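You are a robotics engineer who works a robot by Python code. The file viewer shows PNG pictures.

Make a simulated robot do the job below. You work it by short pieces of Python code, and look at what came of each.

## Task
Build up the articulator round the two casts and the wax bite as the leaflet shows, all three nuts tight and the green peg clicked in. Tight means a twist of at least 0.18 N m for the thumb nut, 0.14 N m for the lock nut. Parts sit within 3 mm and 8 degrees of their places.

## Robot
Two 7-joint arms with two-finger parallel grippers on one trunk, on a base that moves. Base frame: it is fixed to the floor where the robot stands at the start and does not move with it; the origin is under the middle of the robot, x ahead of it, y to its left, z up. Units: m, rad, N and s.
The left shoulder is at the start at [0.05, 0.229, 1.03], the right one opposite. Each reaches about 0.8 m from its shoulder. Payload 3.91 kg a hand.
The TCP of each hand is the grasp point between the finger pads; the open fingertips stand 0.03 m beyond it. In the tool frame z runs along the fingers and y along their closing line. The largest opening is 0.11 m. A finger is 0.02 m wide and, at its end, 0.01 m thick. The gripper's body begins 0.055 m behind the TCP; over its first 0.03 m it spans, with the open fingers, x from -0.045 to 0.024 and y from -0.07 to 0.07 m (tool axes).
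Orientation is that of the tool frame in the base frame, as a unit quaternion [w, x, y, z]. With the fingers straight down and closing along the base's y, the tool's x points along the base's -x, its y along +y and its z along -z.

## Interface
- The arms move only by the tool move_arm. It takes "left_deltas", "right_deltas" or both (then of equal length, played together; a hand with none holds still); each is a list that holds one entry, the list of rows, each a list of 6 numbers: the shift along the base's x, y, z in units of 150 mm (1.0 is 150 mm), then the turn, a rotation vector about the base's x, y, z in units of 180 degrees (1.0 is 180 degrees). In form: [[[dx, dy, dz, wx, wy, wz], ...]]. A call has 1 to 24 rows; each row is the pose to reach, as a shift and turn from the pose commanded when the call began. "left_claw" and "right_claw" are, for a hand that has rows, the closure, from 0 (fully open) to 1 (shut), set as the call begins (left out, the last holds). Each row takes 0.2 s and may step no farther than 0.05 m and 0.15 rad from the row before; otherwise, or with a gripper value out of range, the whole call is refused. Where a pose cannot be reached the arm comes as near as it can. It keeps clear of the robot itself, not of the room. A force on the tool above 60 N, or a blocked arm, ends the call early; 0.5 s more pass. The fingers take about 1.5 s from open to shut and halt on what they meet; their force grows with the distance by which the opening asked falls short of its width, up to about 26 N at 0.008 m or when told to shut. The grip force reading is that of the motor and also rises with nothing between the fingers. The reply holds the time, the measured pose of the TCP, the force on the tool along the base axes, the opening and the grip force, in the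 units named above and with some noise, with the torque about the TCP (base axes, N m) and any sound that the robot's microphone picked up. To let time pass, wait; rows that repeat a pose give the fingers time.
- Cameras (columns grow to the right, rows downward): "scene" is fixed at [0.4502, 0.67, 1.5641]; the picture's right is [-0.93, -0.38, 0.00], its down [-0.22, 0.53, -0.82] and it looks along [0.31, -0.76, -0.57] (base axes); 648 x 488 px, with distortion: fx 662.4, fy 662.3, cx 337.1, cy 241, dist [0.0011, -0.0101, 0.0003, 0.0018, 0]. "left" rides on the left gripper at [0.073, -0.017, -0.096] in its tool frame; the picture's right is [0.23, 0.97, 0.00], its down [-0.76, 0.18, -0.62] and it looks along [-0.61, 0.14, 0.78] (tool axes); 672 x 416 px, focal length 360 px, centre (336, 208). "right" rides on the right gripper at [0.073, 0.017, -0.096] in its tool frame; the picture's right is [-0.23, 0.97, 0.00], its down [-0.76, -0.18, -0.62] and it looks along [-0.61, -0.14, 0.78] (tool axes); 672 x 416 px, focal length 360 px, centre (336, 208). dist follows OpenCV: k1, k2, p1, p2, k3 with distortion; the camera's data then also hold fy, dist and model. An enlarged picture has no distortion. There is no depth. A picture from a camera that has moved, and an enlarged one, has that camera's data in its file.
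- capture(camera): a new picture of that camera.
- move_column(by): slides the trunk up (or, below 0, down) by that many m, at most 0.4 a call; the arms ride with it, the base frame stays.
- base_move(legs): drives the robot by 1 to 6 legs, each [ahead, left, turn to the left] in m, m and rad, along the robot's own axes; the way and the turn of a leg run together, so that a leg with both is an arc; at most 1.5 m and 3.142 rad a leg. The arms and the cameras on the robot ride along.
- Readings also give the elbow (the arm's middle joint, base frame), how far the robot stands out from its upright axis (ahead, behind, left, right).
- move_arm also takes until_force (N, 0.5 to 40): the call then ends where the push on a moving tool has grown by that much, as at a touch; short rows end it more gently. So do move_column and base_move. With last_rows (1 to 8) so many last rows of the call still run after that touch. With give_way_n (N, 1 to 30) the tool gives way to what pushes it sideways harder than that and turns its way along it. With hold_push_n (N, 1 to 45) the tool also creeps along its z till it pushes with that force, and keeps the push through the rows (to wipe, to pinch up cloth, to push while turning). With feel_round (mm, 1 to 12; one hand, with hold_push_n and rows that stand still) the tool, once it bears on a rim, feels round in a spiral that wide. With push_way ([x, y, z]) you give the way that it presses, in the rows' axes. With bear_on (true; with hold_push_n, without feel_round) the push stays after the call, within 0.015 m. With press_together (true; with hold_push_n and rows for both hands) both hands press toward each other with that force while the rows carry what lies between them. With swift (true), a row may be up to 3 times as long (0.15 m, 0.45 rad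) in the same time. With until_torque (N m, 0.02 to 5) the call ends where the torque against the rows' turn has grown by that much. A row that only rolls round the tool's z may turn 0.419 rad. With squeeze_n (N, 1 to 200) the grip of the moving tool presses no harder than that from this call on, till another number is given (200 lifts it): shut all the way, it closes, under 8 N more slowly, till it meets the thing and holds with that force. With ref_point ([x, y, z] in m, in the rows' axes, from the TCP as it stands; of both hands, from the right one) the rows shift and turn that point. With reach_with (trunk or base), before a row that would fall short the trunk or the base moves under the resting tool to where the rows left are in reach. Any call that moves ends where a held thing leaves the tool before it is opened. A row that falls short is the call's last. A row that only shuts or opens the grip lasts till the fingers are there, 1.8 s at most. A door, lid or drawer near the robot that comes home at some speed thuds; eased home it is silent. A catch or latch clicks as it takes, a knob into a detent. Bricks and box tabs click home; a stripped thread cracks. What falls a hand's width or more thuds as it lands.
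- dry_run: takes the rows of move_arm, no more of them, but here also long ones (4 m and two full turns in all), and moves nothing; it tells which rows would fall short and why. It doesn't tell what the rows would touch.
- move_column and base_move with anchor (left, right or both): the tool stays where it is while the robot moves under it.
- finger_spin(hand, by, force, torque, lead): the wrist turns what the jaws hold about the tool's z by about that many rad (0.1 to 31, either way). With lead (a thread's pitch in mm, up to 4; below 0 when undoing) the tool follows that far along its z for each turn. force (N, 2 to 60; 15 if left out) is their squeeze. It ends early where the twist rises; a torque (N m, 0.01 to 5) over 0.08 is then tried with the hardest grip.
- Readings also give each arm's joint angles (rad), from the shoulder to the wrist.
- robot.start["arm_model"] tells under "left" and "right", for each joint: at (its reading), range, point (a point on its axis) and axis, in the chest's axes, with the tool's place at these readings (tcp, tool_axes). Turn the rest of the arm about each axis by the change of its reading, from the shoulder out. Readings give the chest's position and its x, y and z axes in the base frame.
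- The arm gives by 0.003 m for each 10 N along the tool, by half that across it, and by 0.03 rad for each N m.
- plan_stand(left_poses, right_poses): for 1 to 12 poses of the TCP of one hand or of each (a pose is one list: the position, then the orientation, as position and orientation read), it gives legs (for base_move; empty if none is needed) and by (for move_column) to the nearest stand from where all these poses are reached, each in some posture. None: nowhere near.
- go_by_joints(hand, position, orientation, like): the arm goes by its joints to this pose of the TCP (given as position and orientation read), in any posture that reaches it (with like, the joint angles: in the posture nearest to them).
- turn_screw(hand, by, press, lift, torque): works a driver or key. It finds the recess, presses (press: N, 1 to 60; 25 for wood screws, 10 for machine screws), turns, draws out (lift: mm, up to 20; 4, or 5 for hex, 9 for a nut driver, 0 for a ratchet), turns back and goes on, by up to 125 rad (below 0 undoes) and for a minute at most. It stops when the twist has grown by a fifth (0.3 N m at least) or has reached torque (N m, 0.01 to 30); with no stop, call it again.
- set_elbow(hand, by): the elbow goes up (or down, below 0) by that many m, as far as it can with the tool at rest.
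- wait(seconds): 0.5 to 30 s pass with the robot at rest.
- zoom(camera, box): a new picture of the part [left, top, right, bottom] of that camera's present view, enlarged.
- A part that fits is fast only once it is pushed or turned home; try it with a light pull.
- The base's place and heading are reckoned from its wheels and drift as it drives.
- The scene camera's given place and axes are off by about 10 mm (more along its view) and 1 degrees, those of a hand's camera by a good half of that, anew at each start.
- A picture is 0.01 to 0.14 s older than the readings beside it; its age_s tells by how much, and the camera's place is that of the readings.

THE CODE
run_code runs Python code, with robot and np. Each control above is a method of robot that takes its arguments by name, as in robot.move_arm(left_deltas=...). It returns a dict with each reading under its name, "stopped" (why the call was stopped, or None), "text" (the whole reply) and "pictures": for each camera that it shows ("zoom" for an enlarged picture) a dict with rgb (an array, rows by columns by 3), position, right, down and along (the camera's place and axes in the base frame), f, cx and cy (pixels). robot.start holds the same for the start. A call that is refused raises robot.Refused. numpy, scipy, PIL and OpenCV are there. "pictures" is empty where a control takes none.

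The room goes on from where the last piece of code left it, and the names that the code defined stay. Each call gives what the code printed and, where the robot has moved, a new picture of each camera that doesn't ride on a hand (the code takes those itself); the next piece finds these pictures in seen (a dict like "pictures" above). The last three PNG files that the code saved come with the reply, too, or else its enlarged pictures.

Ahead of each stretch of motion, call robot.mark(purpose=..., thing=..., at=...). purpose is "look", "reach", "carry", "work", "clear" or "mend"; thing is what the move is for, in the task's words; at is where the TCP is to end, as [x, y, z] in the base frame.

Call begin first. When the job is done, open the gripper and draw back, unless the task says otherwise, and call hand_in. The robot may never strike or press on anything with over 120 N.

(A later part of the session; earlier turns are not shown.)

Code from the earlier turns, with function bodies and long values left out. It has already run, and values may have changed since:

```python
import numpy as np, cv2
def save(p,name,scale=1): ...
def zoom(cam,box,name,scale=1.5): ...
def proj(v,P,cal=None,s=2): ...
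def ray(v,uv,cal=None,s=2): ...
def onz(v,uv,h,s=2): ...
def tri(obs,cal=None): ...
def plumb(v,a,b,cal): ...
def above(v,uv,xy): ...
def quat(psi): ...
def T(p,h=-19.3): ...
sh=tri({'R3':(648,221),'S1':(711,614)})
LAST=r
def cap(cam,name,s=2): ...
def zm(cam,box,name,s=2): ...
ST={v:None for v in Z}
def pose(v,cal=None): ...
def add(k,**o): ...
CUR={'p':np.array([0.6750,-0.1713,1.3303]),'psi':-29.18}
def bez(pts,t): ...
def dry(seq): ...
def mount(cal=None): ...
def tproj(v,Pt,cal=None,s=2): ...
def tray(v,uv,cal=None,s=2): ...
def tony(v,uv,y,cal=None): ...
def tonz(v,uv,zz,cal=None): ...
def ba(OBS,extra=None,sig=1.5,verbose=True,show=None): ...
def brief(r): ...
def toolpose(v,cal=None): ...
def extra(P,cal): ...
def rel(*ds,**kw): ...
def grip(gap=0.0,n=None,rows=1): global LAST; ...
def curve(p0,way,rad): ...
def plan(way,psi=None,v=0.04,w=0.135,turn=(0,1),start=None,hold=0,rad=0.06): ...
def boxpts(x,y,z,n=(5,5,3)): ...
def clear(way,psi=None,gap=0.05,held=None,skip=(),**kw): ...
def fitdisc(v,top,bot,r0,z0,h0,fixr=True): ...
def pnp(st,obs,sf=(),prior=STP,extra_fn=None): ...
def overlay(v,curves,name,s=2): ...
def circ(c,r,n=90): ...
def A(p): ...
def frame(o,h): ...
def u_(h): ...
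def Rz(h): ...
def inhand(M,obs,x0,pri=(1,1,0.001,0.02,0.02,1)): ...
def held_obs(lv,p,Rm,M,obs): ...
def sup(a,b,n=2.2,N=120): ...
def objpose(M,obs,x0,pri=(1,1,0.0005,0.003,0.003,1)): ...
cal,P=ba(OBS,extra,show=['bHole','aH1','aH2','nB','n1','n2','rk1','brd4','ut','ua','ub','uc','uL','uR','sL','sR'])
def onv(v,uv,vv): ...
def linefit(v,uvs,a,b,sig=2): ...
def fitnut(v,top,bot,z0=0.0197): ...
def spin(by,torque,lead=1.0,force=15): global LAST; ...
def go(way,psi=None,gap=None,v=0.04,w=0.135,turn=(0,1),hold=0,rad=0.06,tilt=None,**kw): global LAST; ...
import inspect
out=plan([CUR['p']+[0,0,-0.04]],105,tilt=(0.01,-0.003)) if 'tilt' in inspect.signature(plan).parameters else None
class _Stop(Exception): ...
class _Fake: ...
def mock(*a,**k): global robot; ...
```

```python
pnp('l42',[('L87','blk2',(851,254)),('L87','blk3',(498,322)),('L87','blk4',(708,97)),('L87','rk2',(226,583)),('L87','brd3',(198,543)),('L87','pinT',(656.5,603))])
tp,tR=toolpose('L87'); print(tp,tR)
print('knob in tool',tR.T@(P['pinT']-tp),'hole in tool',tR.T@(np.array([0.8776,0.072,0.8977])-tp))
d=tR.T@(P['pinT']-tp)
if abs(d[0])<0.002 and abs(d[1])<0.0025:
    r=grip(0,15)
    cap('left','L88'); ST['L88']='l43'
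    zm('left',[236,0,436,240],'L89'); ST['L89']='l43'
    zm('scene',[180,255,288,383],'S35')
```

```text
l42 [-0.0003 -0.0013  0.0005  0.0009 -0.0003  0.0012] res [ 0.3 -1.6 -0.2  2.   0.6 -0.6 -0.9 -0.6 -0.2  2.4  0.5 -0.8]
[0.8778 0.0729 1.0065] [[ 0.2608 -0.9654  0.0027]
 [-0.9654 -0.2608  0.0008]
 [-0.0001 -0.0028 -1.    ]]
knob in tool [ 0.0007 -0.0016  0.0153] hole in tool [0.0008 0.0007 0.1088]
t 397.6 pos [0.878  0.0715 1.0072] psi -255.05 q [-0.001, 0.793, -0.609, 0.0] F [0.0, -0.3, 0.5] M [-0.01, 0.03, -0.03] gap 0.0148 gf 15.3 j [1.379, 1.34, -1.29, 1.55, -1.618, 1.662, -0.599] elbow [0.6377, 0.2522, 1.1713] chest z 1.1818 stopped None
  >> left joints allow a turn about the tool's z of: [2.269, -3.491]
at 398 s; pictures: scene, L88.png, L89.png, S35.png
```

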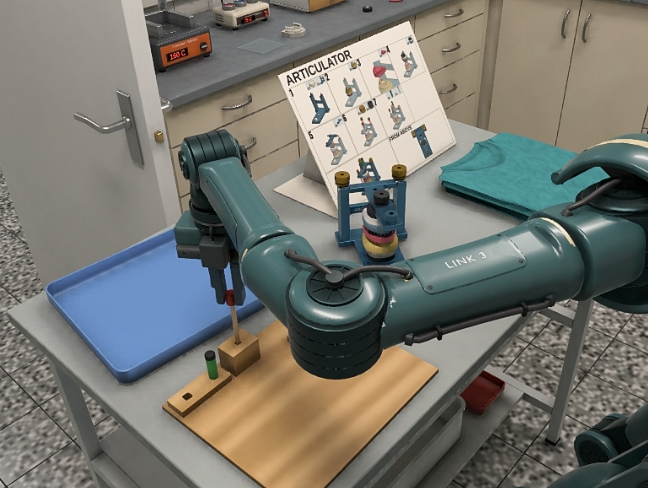

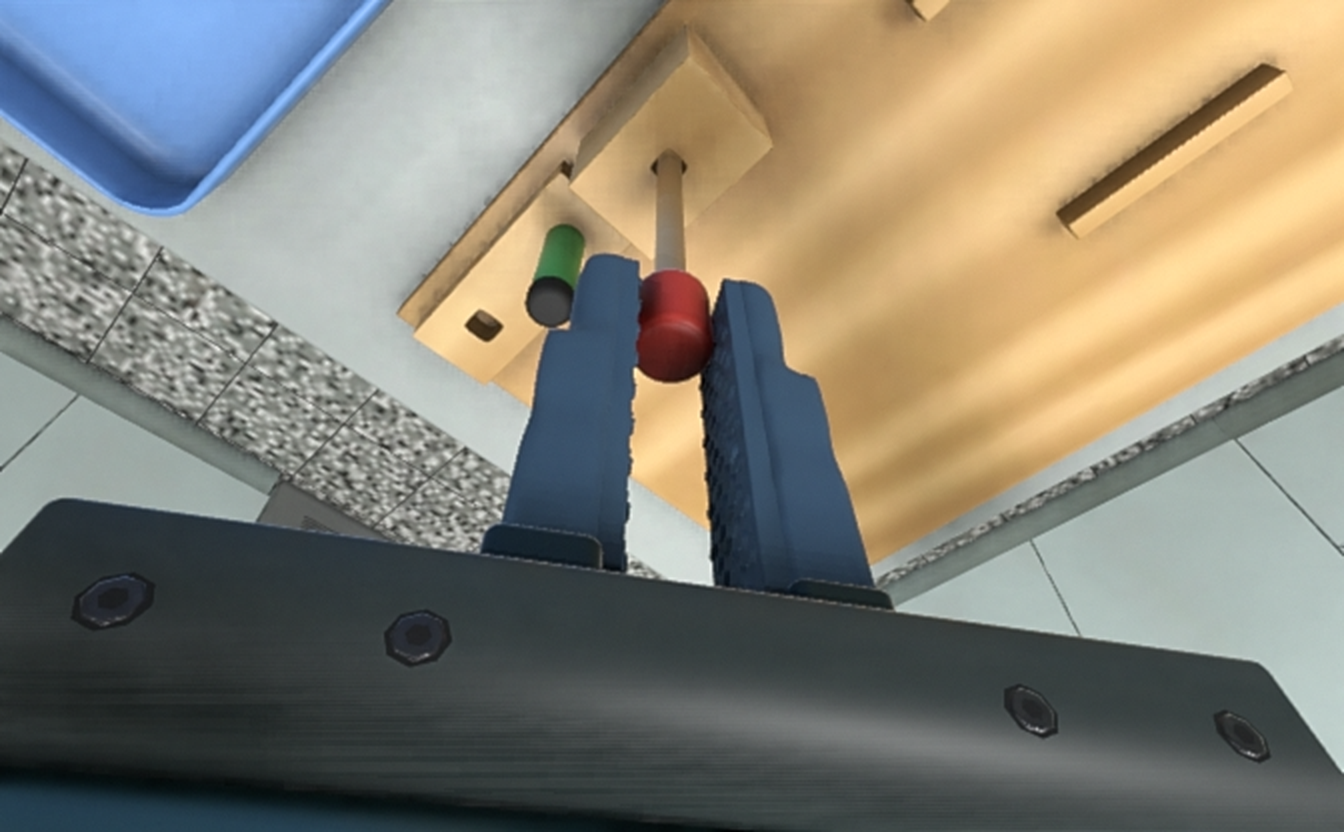

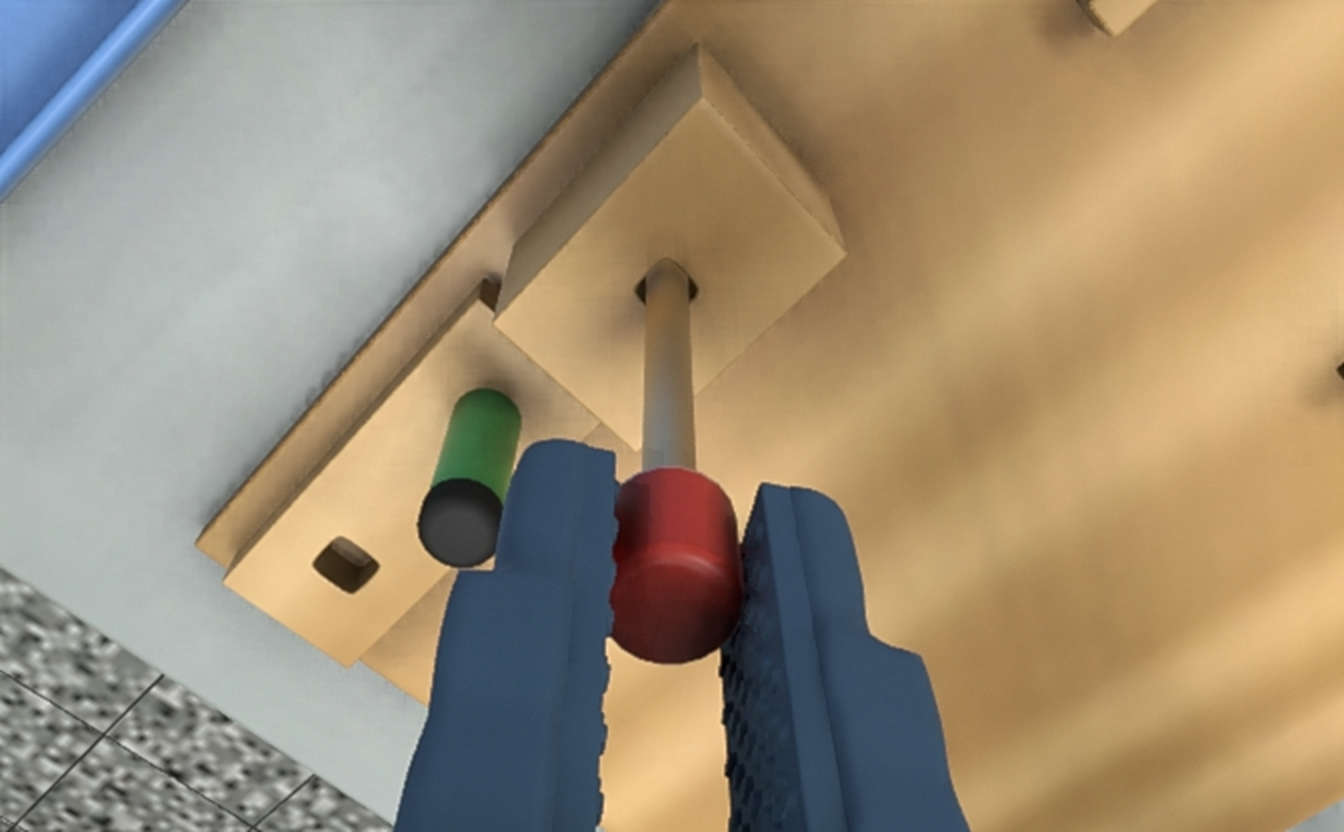

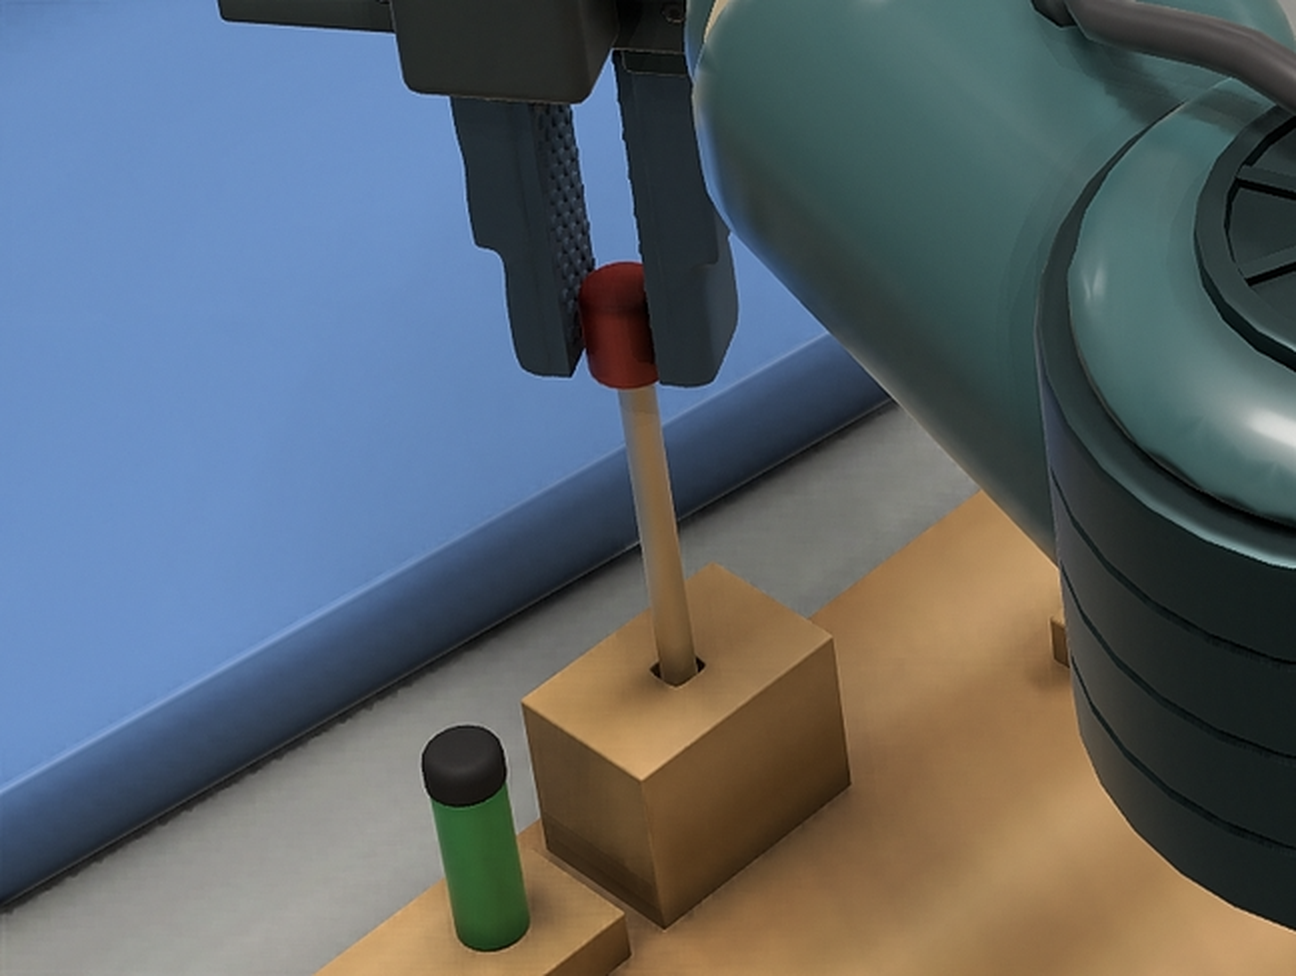

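```python
robot.mark(purpose='carry', thing='incisal pin', at=[0.742,-0.199,1.026])
r=go([CUR['p']+[0,0,0.070]],105,v=0.014,hold=1)
cap('left','L90'); ST['L90']='l44'
zm('left',[236,0,436,240],'L91'); ST['L91']='l44'
zm('scene',[170,235,278,363],'S36')
```

```text
8 rows; cmd [0.8788 0.072  1.076 ] 105
t 399.4 pos [0.8787 0.0715 1.0781] psi -255.05 q [-0.001, 0.793, -0.609, 0.0] F [0.6, 0.0, -0.5] M [-0.02, 0.01, 0.06] gap 0.0148 gf 15.8 j [1.534, 1.309, -1.255, 1.511, -1.599, 1.848, -0.602] elbow [0.6465, 0.2453, 1.1847] chest z 1.1817 stopped None
  >> left joints allow a turn about the tool's z of: [2.269, -3.491]
at 399 s; pictures: scene, L90.png, L91.png, S36.png
```

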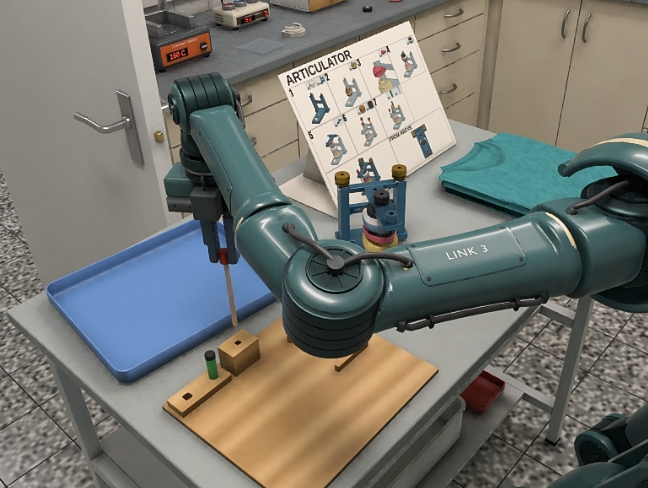

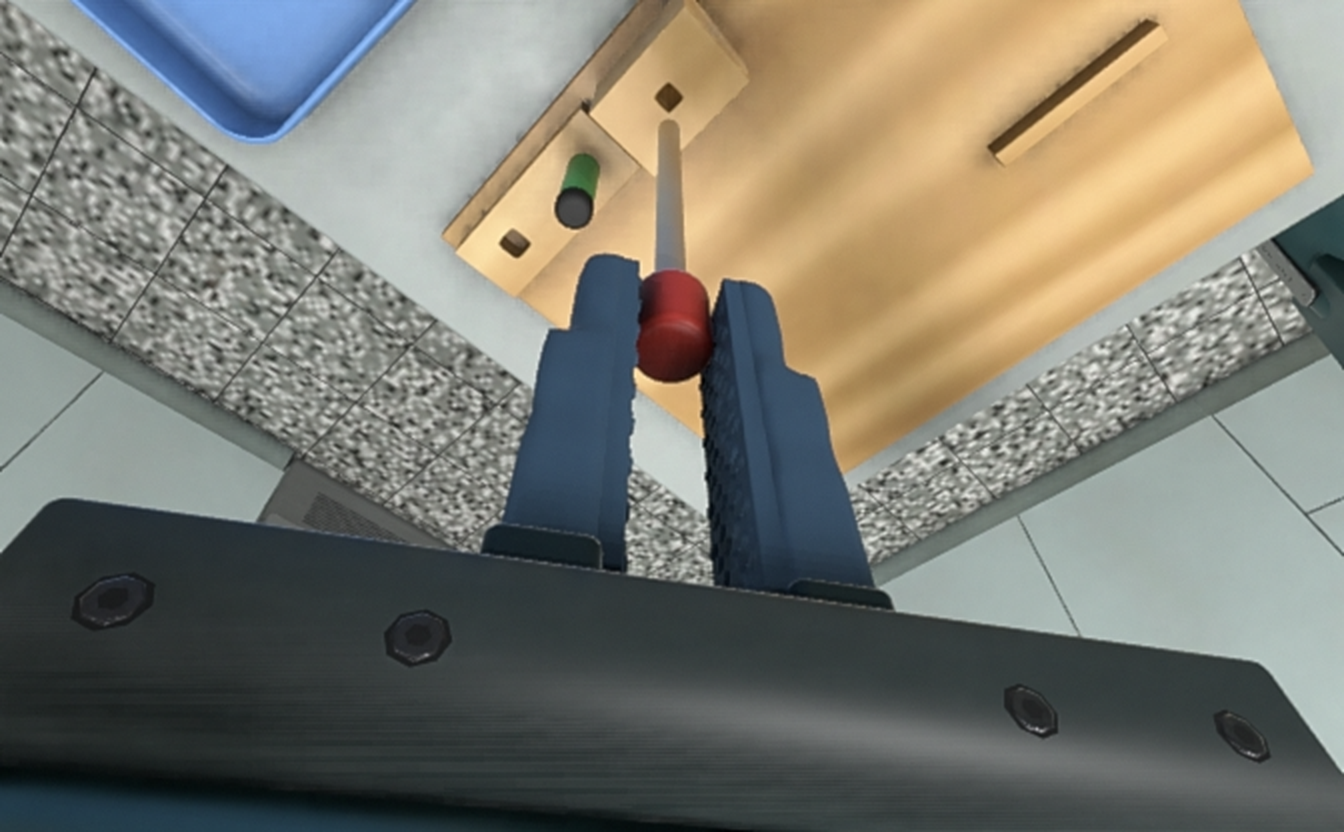

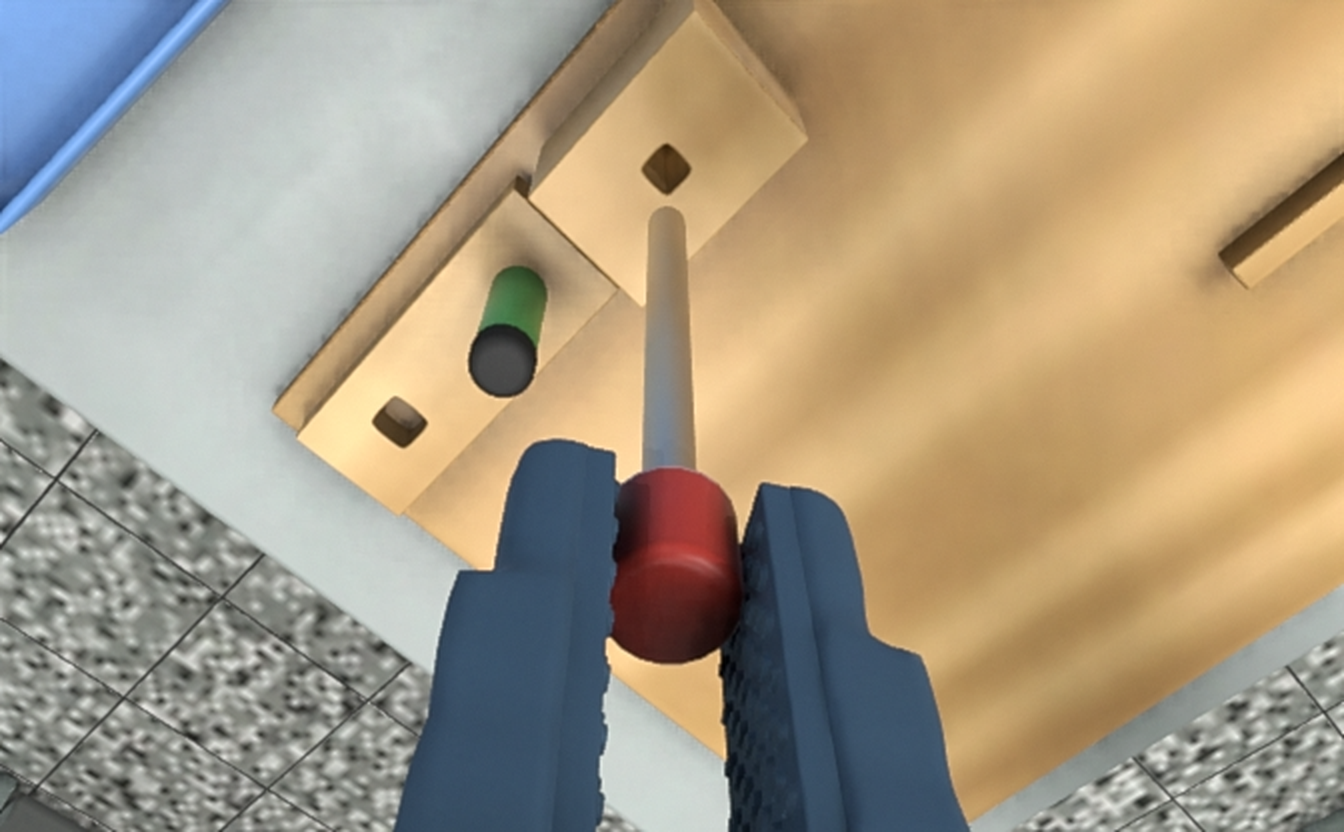

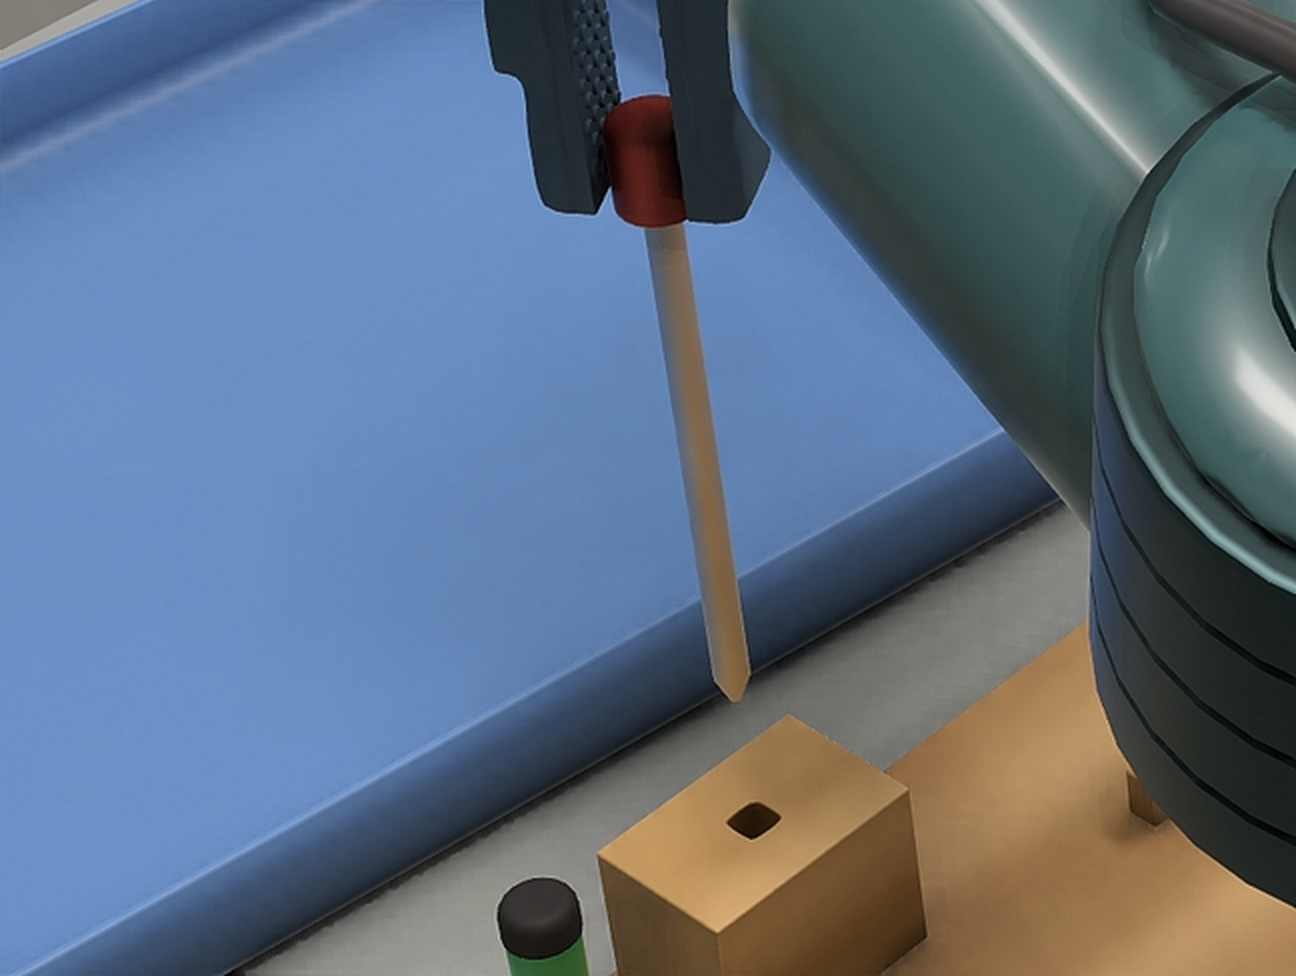

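```python
pnp('l44',[('L91','blk2',(808,138)),('L91','blk3',(527,198)),('L91','blk4',(696,12)),('L91','rk2',(296,438)),('L91','brd3',(272,411)),('L91','rk1',(402,515)),('L91','grT',(502.5,364)),('L90','brd1',(1312,172))])
tp,tR=toolpose('L91'); print(tp,tR)
for k,uv in (('blk1',(718,932)),('blk2',(907,789)),('blk3',(598,855)),('blk4',(790,714))): print(k,np.round(proj('S36',P[k])-uv,1))
sh=tri([('L91',(666.5,224)),('S36',(732,678))]); print(sh)
sh=sh[0] if isinstance(sh,tuple) else sh
print('shoulder in tool',tR.T@(sh-tp))
print('tip',above('S36',(735,697),sh[:2]))
print('knob top',tonz('L91',(671,605),0.0155), 'knob bottom',tonz('L91',(670,520),0.0325))
print('grT',tri([('L91',(502.5,364)),('S36',(539,905))]))
print(dry([((0.86,0.03,1.12),105),((0.79,-0.10,1.158),110),((0.742,-0.199,1.158),115),((0.742,-0.199,1.026),115)]))
```

```text
l44 [0.     0.0004 0.0008 0.0009 0.0005 0.0012] res [-0.6 -0.8  1.   0.7 -0.8 -0.8  0.3 -0.4  0.3  0.7 -1.   0.3  0.1  1.2  0.6 -0. ]
[0.8774 0.0724 1.0784] [[ 0.2586 -0.966   0.0025]
 [-0.966  -0.2586 -0.0004]
 [ 0.001  -0.0023 -1.    ]]
blk1 [-0.9 -0.1]
blk2 [ 1.5 -0. ]
blk3 [-0.5 -0.5]
blk4 [-0.9  1.7]
Traceback (most recent call last):
  File "code94", line 4, in <module>
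    sh=tri([('L91',(666.5,224)),('S36',(732,678))]); print(sh)
  File "code10", line 21, in tri
    for v,uv in obs.items():
                ^^^^^^^^^
AttributeError: 'list' object has no attribute 'items'
at 399 s; pictures: none, as the robot has not moved
```

```python
sh=tri({'L91':(666.5,224),'S36':(732,678)}); print(sh)
sh=sh[0] if isinstance(sh,tuple) else sh
print('shoulder in tool',tR.T@(sh-tp))
print('tip',above('S36',(735,697),sh[:2]))
print('knob top',tonz('L91',(671,605),0.0155), 'knob bottom',tonz('L91',(670,520),0.0325))
print('grT',tri({'L91':(502.5,364),'S36':(539,905)}))
print(dry([((0.86,0.03,1.12),105),((0.79,-0.10,1.158),110),((0.742,-0.199,1.158),115),((0.742,-0.199,1.026),115)]))
```

```text
[0.8776 0.0721 0.934 ]
shoulder in tool [0.0002 0.0002 0.1444]
tip [0.8776 0.0721 0.9293]
knob top [ 0.0005 -0.0001  0.0155] knob bottom [ 0.0011 -0.0002  0.0325]
grT [0.8925 0.1203 0.9141]
every row is in reach
None
at 399 s; pictures: scene
```

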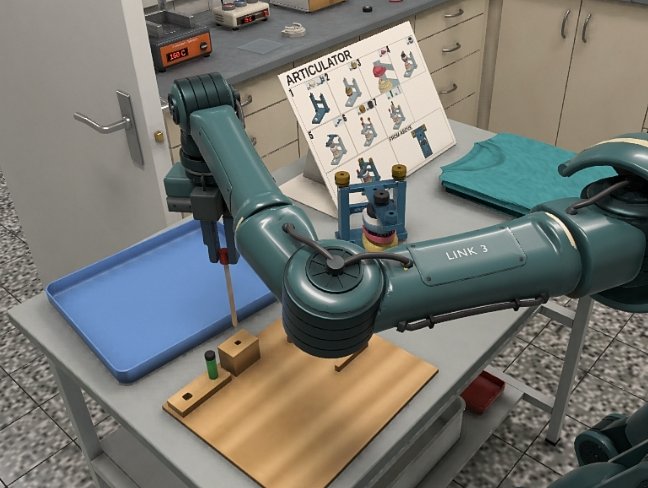

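```python
tgt=np.array([P['BO'][0]+0.0012,P['BO'][1]-0.0004,1.151])
way=[np.array([0.815,-0.055,1.166]),tgt+[0,0,0.016],tgt]
rows,end=plan(way,112,v=0.035,rad=0.04)[:2]
print(len(rows)); 
print(np.round(np.array(rows)[:,:3]*0.15+CUR['p'],4))
r=go(way,112,v=0.035,rad=0.04,hold=2)
cap('left','L92'); ST['L92']='l45'
zm('left',[256,0,416,130],'L93'); ST['L93']='l45'
zm('scene',[322,130,430,268],'S37')
```

```text
11
[[ 0.8733  0.061   1.0838]
 [ 0.8623  0.0391  1.0993]
 [ 0.8485  0.0116  1.1188]
 [ 0.8347 -0.0158  1.1382]
 [ 0.8204 -0.0442  1.1559]
 [ 0.8047 -0.0755  1.1651]
 [ 0.7883 -0.1079  1.1664]
 [ 0.7719 -0.1403  1.1666]
 [ 0.7555 -0.1727  1.1665]
 [ 0.7445 -0.1945  1.1602]
 [ 0.7422 -0.1989  1.151 ]]
13 rows; cmd [ 0.7422 -0.1989  1.151 ] 112
t 402.1 pos [ 0.742  -0.1996  1.1528] psi -248.08 q [-0.002, 0.829, -0.56, 0.0] F [0.1, -0.1, 0.0] M [0.01, -0.02, -0.02] gap 0.0149 gf 15.2 j [1.941, 0.728, -1.557, 1.707, -1.258, 1.787, 0.337] elbow [0.7067, 0.093, 1.2706] chest z 1.1839 stopped None
  >> left joints allow a turn about the tool's z of: [3.316, -2.793]
at 402 s; pictures: scene, L92.png, L93.png, S37.png
```

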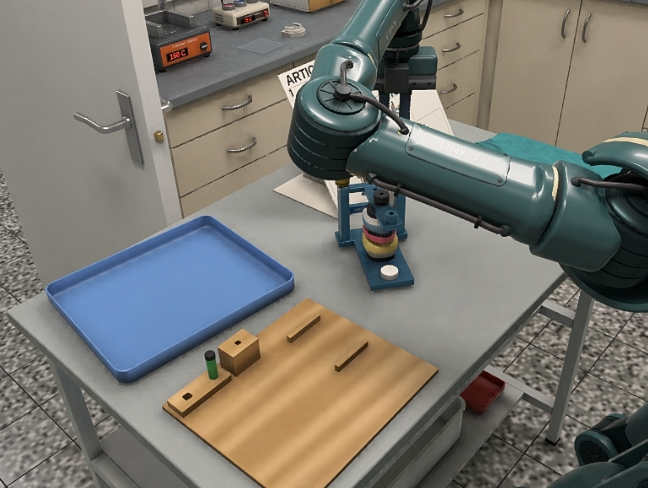

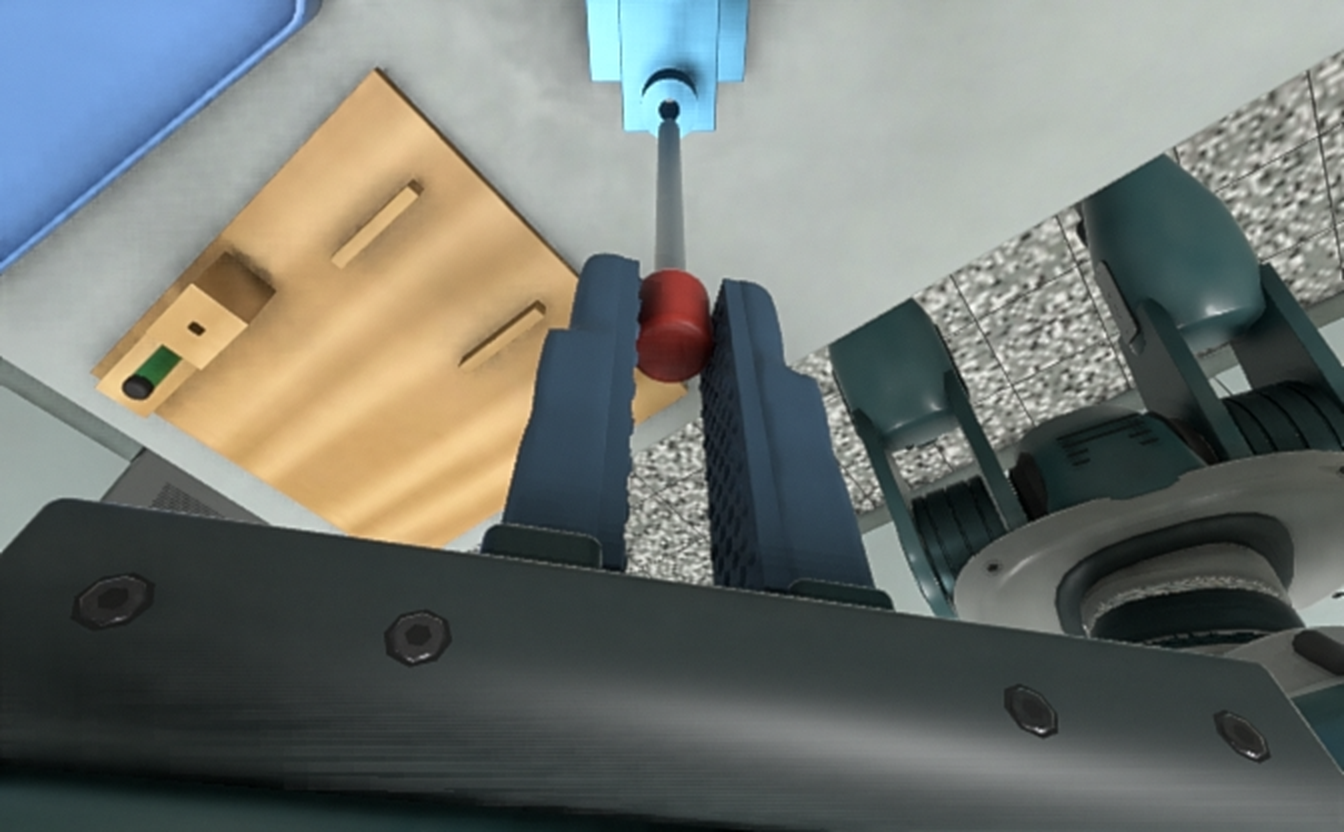

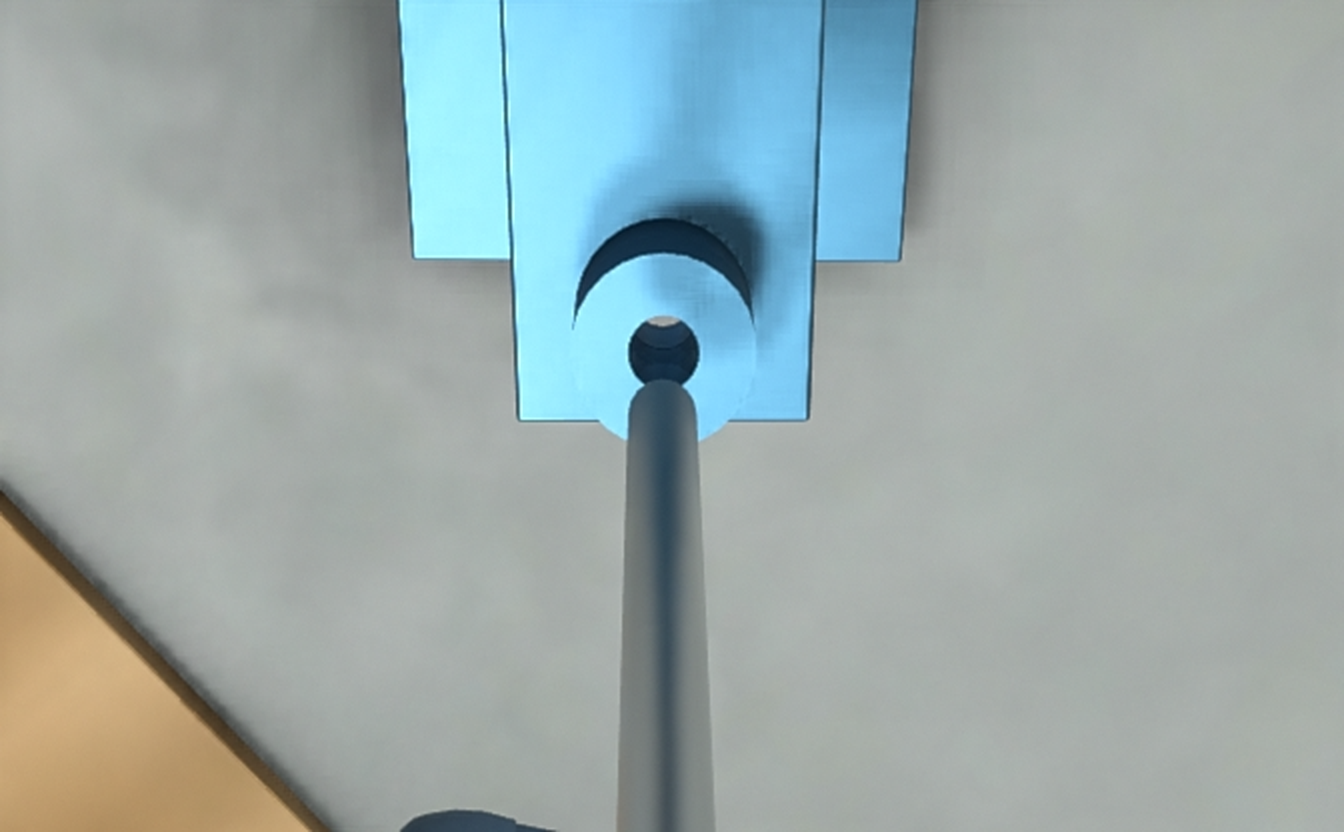

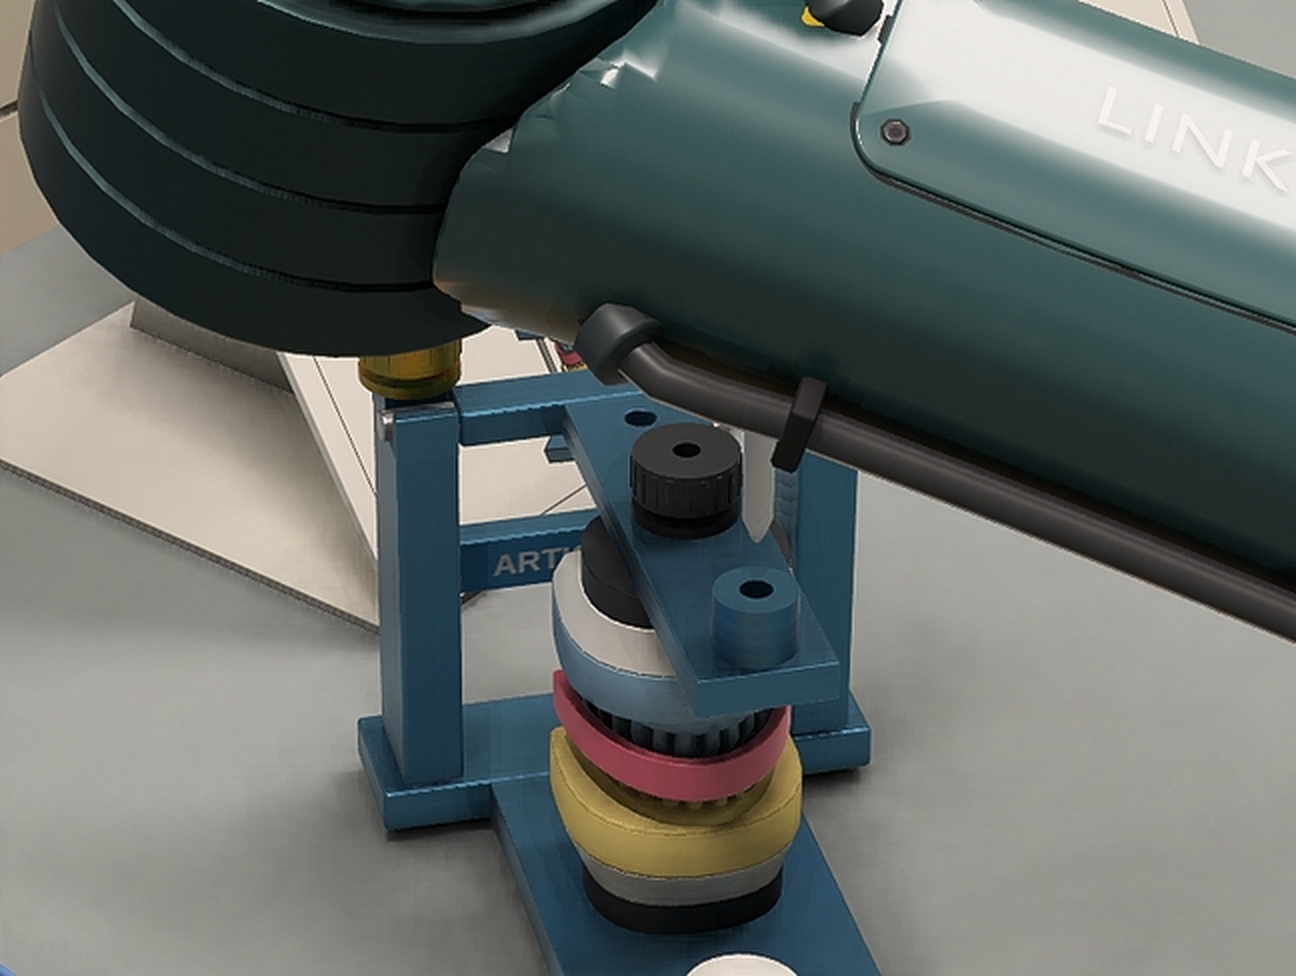

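```python
pnp('l45',[('L93','BO',(663.5,352)),('L93','F2',(519,420)),('L93','F1',(809,419)),('L93','bFL',(413,259)),('L93','bFR',(902,261)),('L92','brd2',(377,68)),('L92','brd1',(688,392)),('L92','blk2',(248,324)),('L92','blk4',(192,283))])
tp,tR=toolpose('L93'); print(tp,tR)
sht=tonz('L93',(662,412),0.1444); print('shoulder tool',sht)
shw=tp+tR@sht; print('shoulder',shw,'knob',tp+tR@np.array([0.0005,-0.0001,0.0155]))
print('hole',onz('L93',(663.5,352),0.990), tri({'L93':(663.5,352),'S37':(756,589)}))
print('shoulder tri',tri({'L93':(662,412),'S37':(759,522)}))
```

```text
l45 [0.0009 0.0021 0.0005 0.0003 0.0022 0.0009] res [-1.   0.6 -2.1 -0.6 -1.4  0.7  3.2 -0.6  1.8 -0.2 -1.5  1.2  1.   0.2  0.3 -0.3  0.3  0.2]
[ 0.7407 -0.1977  1.1517] [[ 0.3742 -0.9274  0.0001]
 [-0.9274 -0.3742  0.0017]
 [-0.0015 -0.0008 -1.    ]]
shoulder tool [0.0004 0.0002 0.1444]
shoulder [ 0.7406 -0.1978  1.0073] knob [ 0.7409 -0.1981  1.1362]
hole [ 0.7409 -0.1987  0.99  ] [ 0.7405 -0.1989  0.9903]
shoulder tri [ 0.7402 -0.1984  1.0085]
at 402 s; pictures: none, as the robot has not moved
```

```python
c=CUR['p'].copy()
r=go([c+[0.0002,-0.0005,-0.009],c+[0.0002,-0.0005,-0.045]],112,v=0.004,rad=0.004,until_force=3,hold=2)
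print(r.get('left_mean force'))
cap('left','L94'); ST['L94']='l46'
zm('left',[256,0,416,160],'L95'); ST['L95']='l46'
zm('scene',[332,160,440,295],'S38')
```

```text
15 rows; cmd [ 0.7424 -0.1994  1.106 ] 112
t 405.3 pos [ 0.7422 -0.1989  1.107 ] psi -248.08 q [-0.002, 0.829, -0.56, 0.0] F [-0.8, -0.4, -0.1] M [-0.01, 0.04, 0.0] gap 0.0149 gf 15.1 j [1.892, 0.754, -1.618, 1.766, -1.307, 1.696, 0.346] elbow [0.7089, 0.0978, 1.2553] chest z 1.1794 stopped None
  >> left joints allow a turn about the tool's z of: [3.316, -2.967]
[-0.02, 0.09, -0.11]
at 405 s; pictures: scene, L94.png, L95.png, S38.png
```

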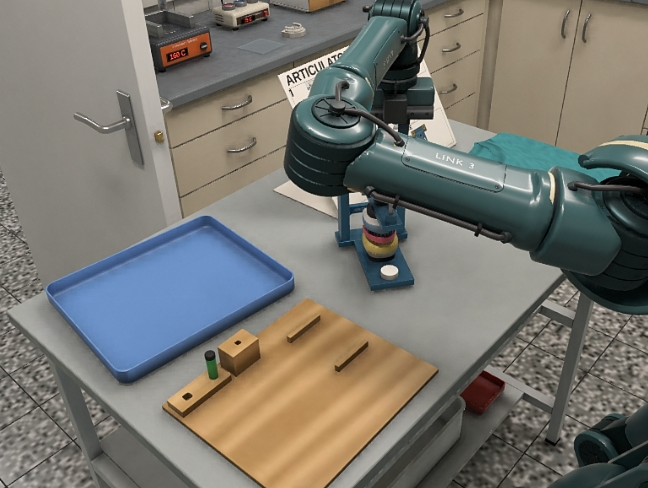

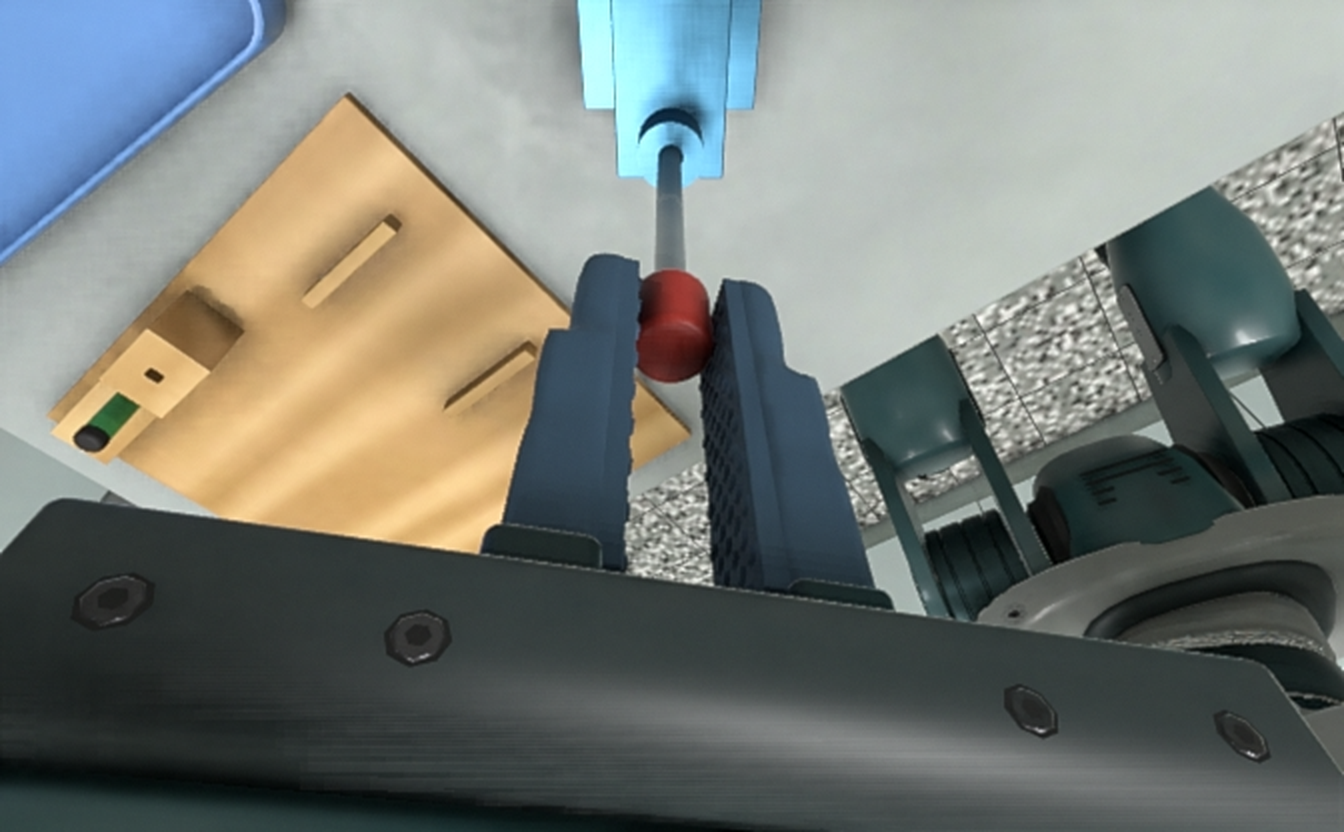

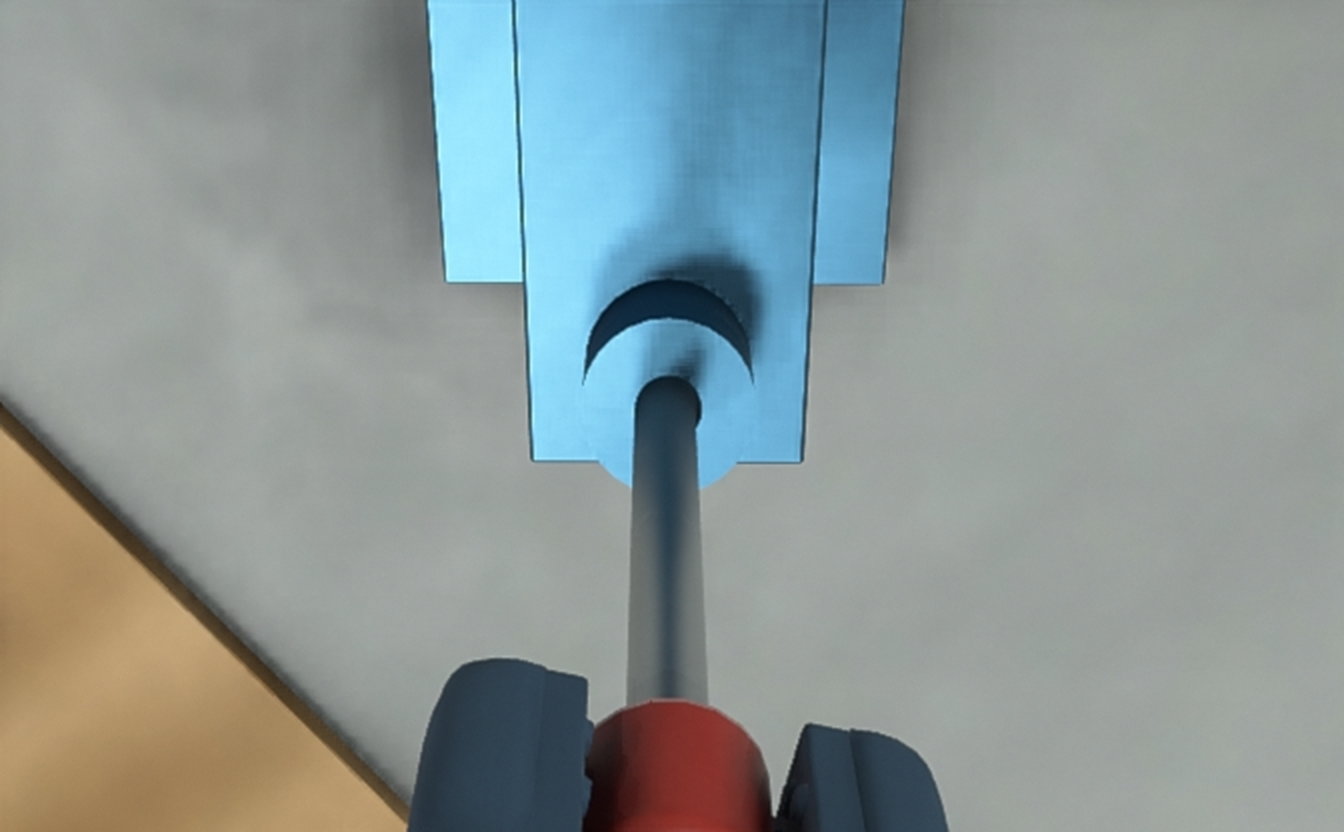

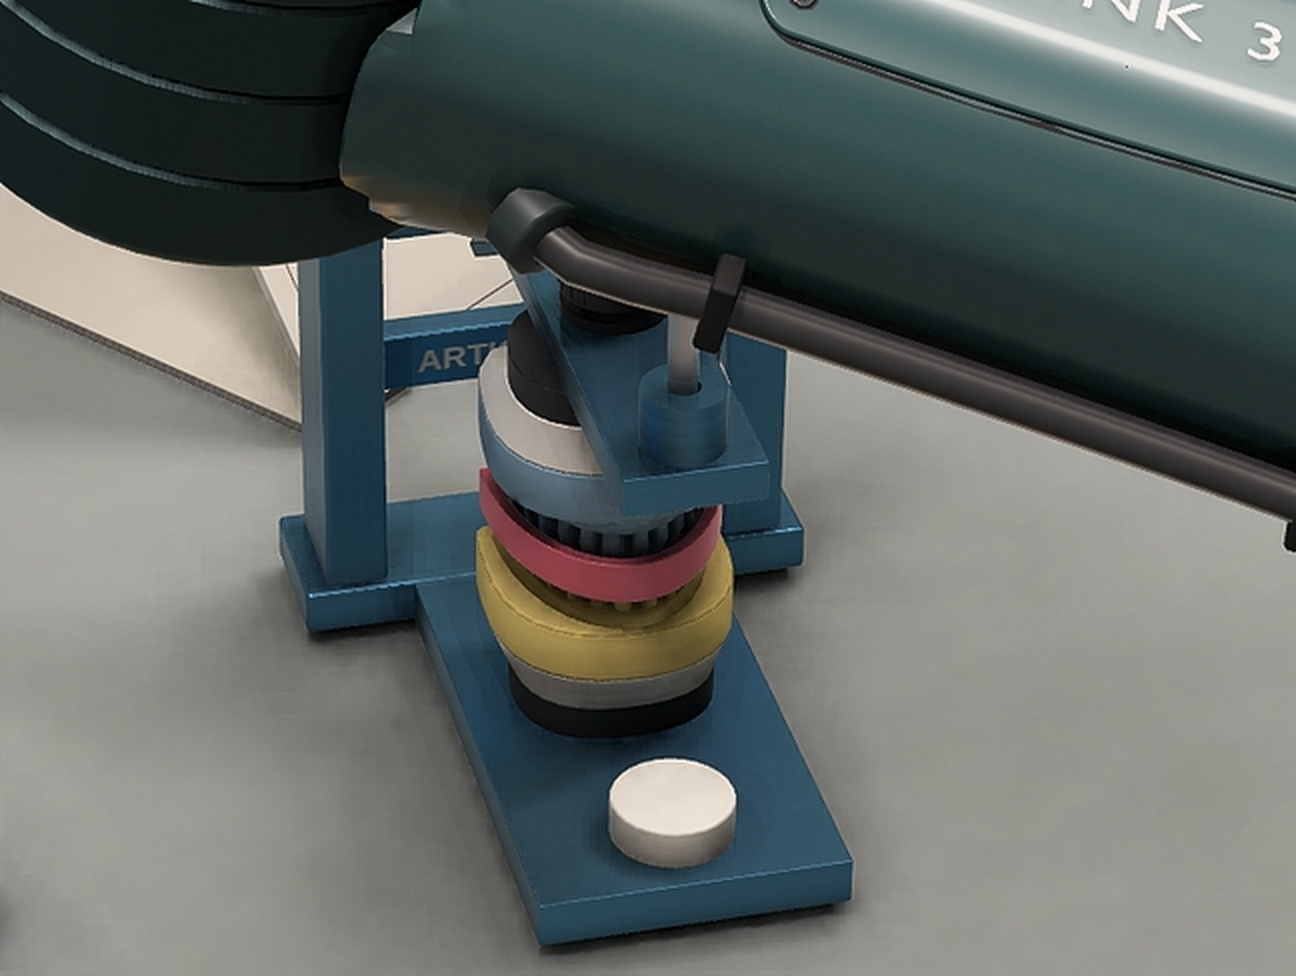

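```python
c=CUR['p'].copy()
r=go([c+[-0.0003,-0.0001,-0.020],c+[-0.0003,-0.0001,-0.084]],112,v=0.005,rad=0.004,until_force=2.5)
print(r.get('left_mean force'))
cap('left','L96'); ST['L96']='l47'
zm('left',[236,0,436,240],'L97'); ST['L97']='l47'
zm('scene',[332,180,440,295],'S39')
```

```text
18 rows; cmd [ 0.7421 -0.1995  1.022 ] 112
t 409.7 pos [ 0.7416 -0.1982  1.0243] psi -248.08 q [-0.002, 0.829, -0.56, 0.001] F [0.7, 0.0, 0.0] M [0.01, 0.02, -0.01] gap 0.0149 gf 15.4 j [1.745, 0.778, -1.682, 1.834, -1.45, 1.552, 0.368] elbow [0.7184, 0.0984, 1.2181] chest z 1.1794 stopped stopped in row 18 (left hand): the force on the tool changed by as much as was asked; the commanded pose now lies on the row's line, as far along as the tool got
  >> left joints allow a turn about the tool's z of: [3.316, -2.618]
  >> stopped in row 18 (left hand): the force on the tool changed by as much as was asked; the commanded pose now lies on the row's line, as far along as the tool got
None
at 410 s; pictures: scene, L96.png, L97.png, S39.png
```

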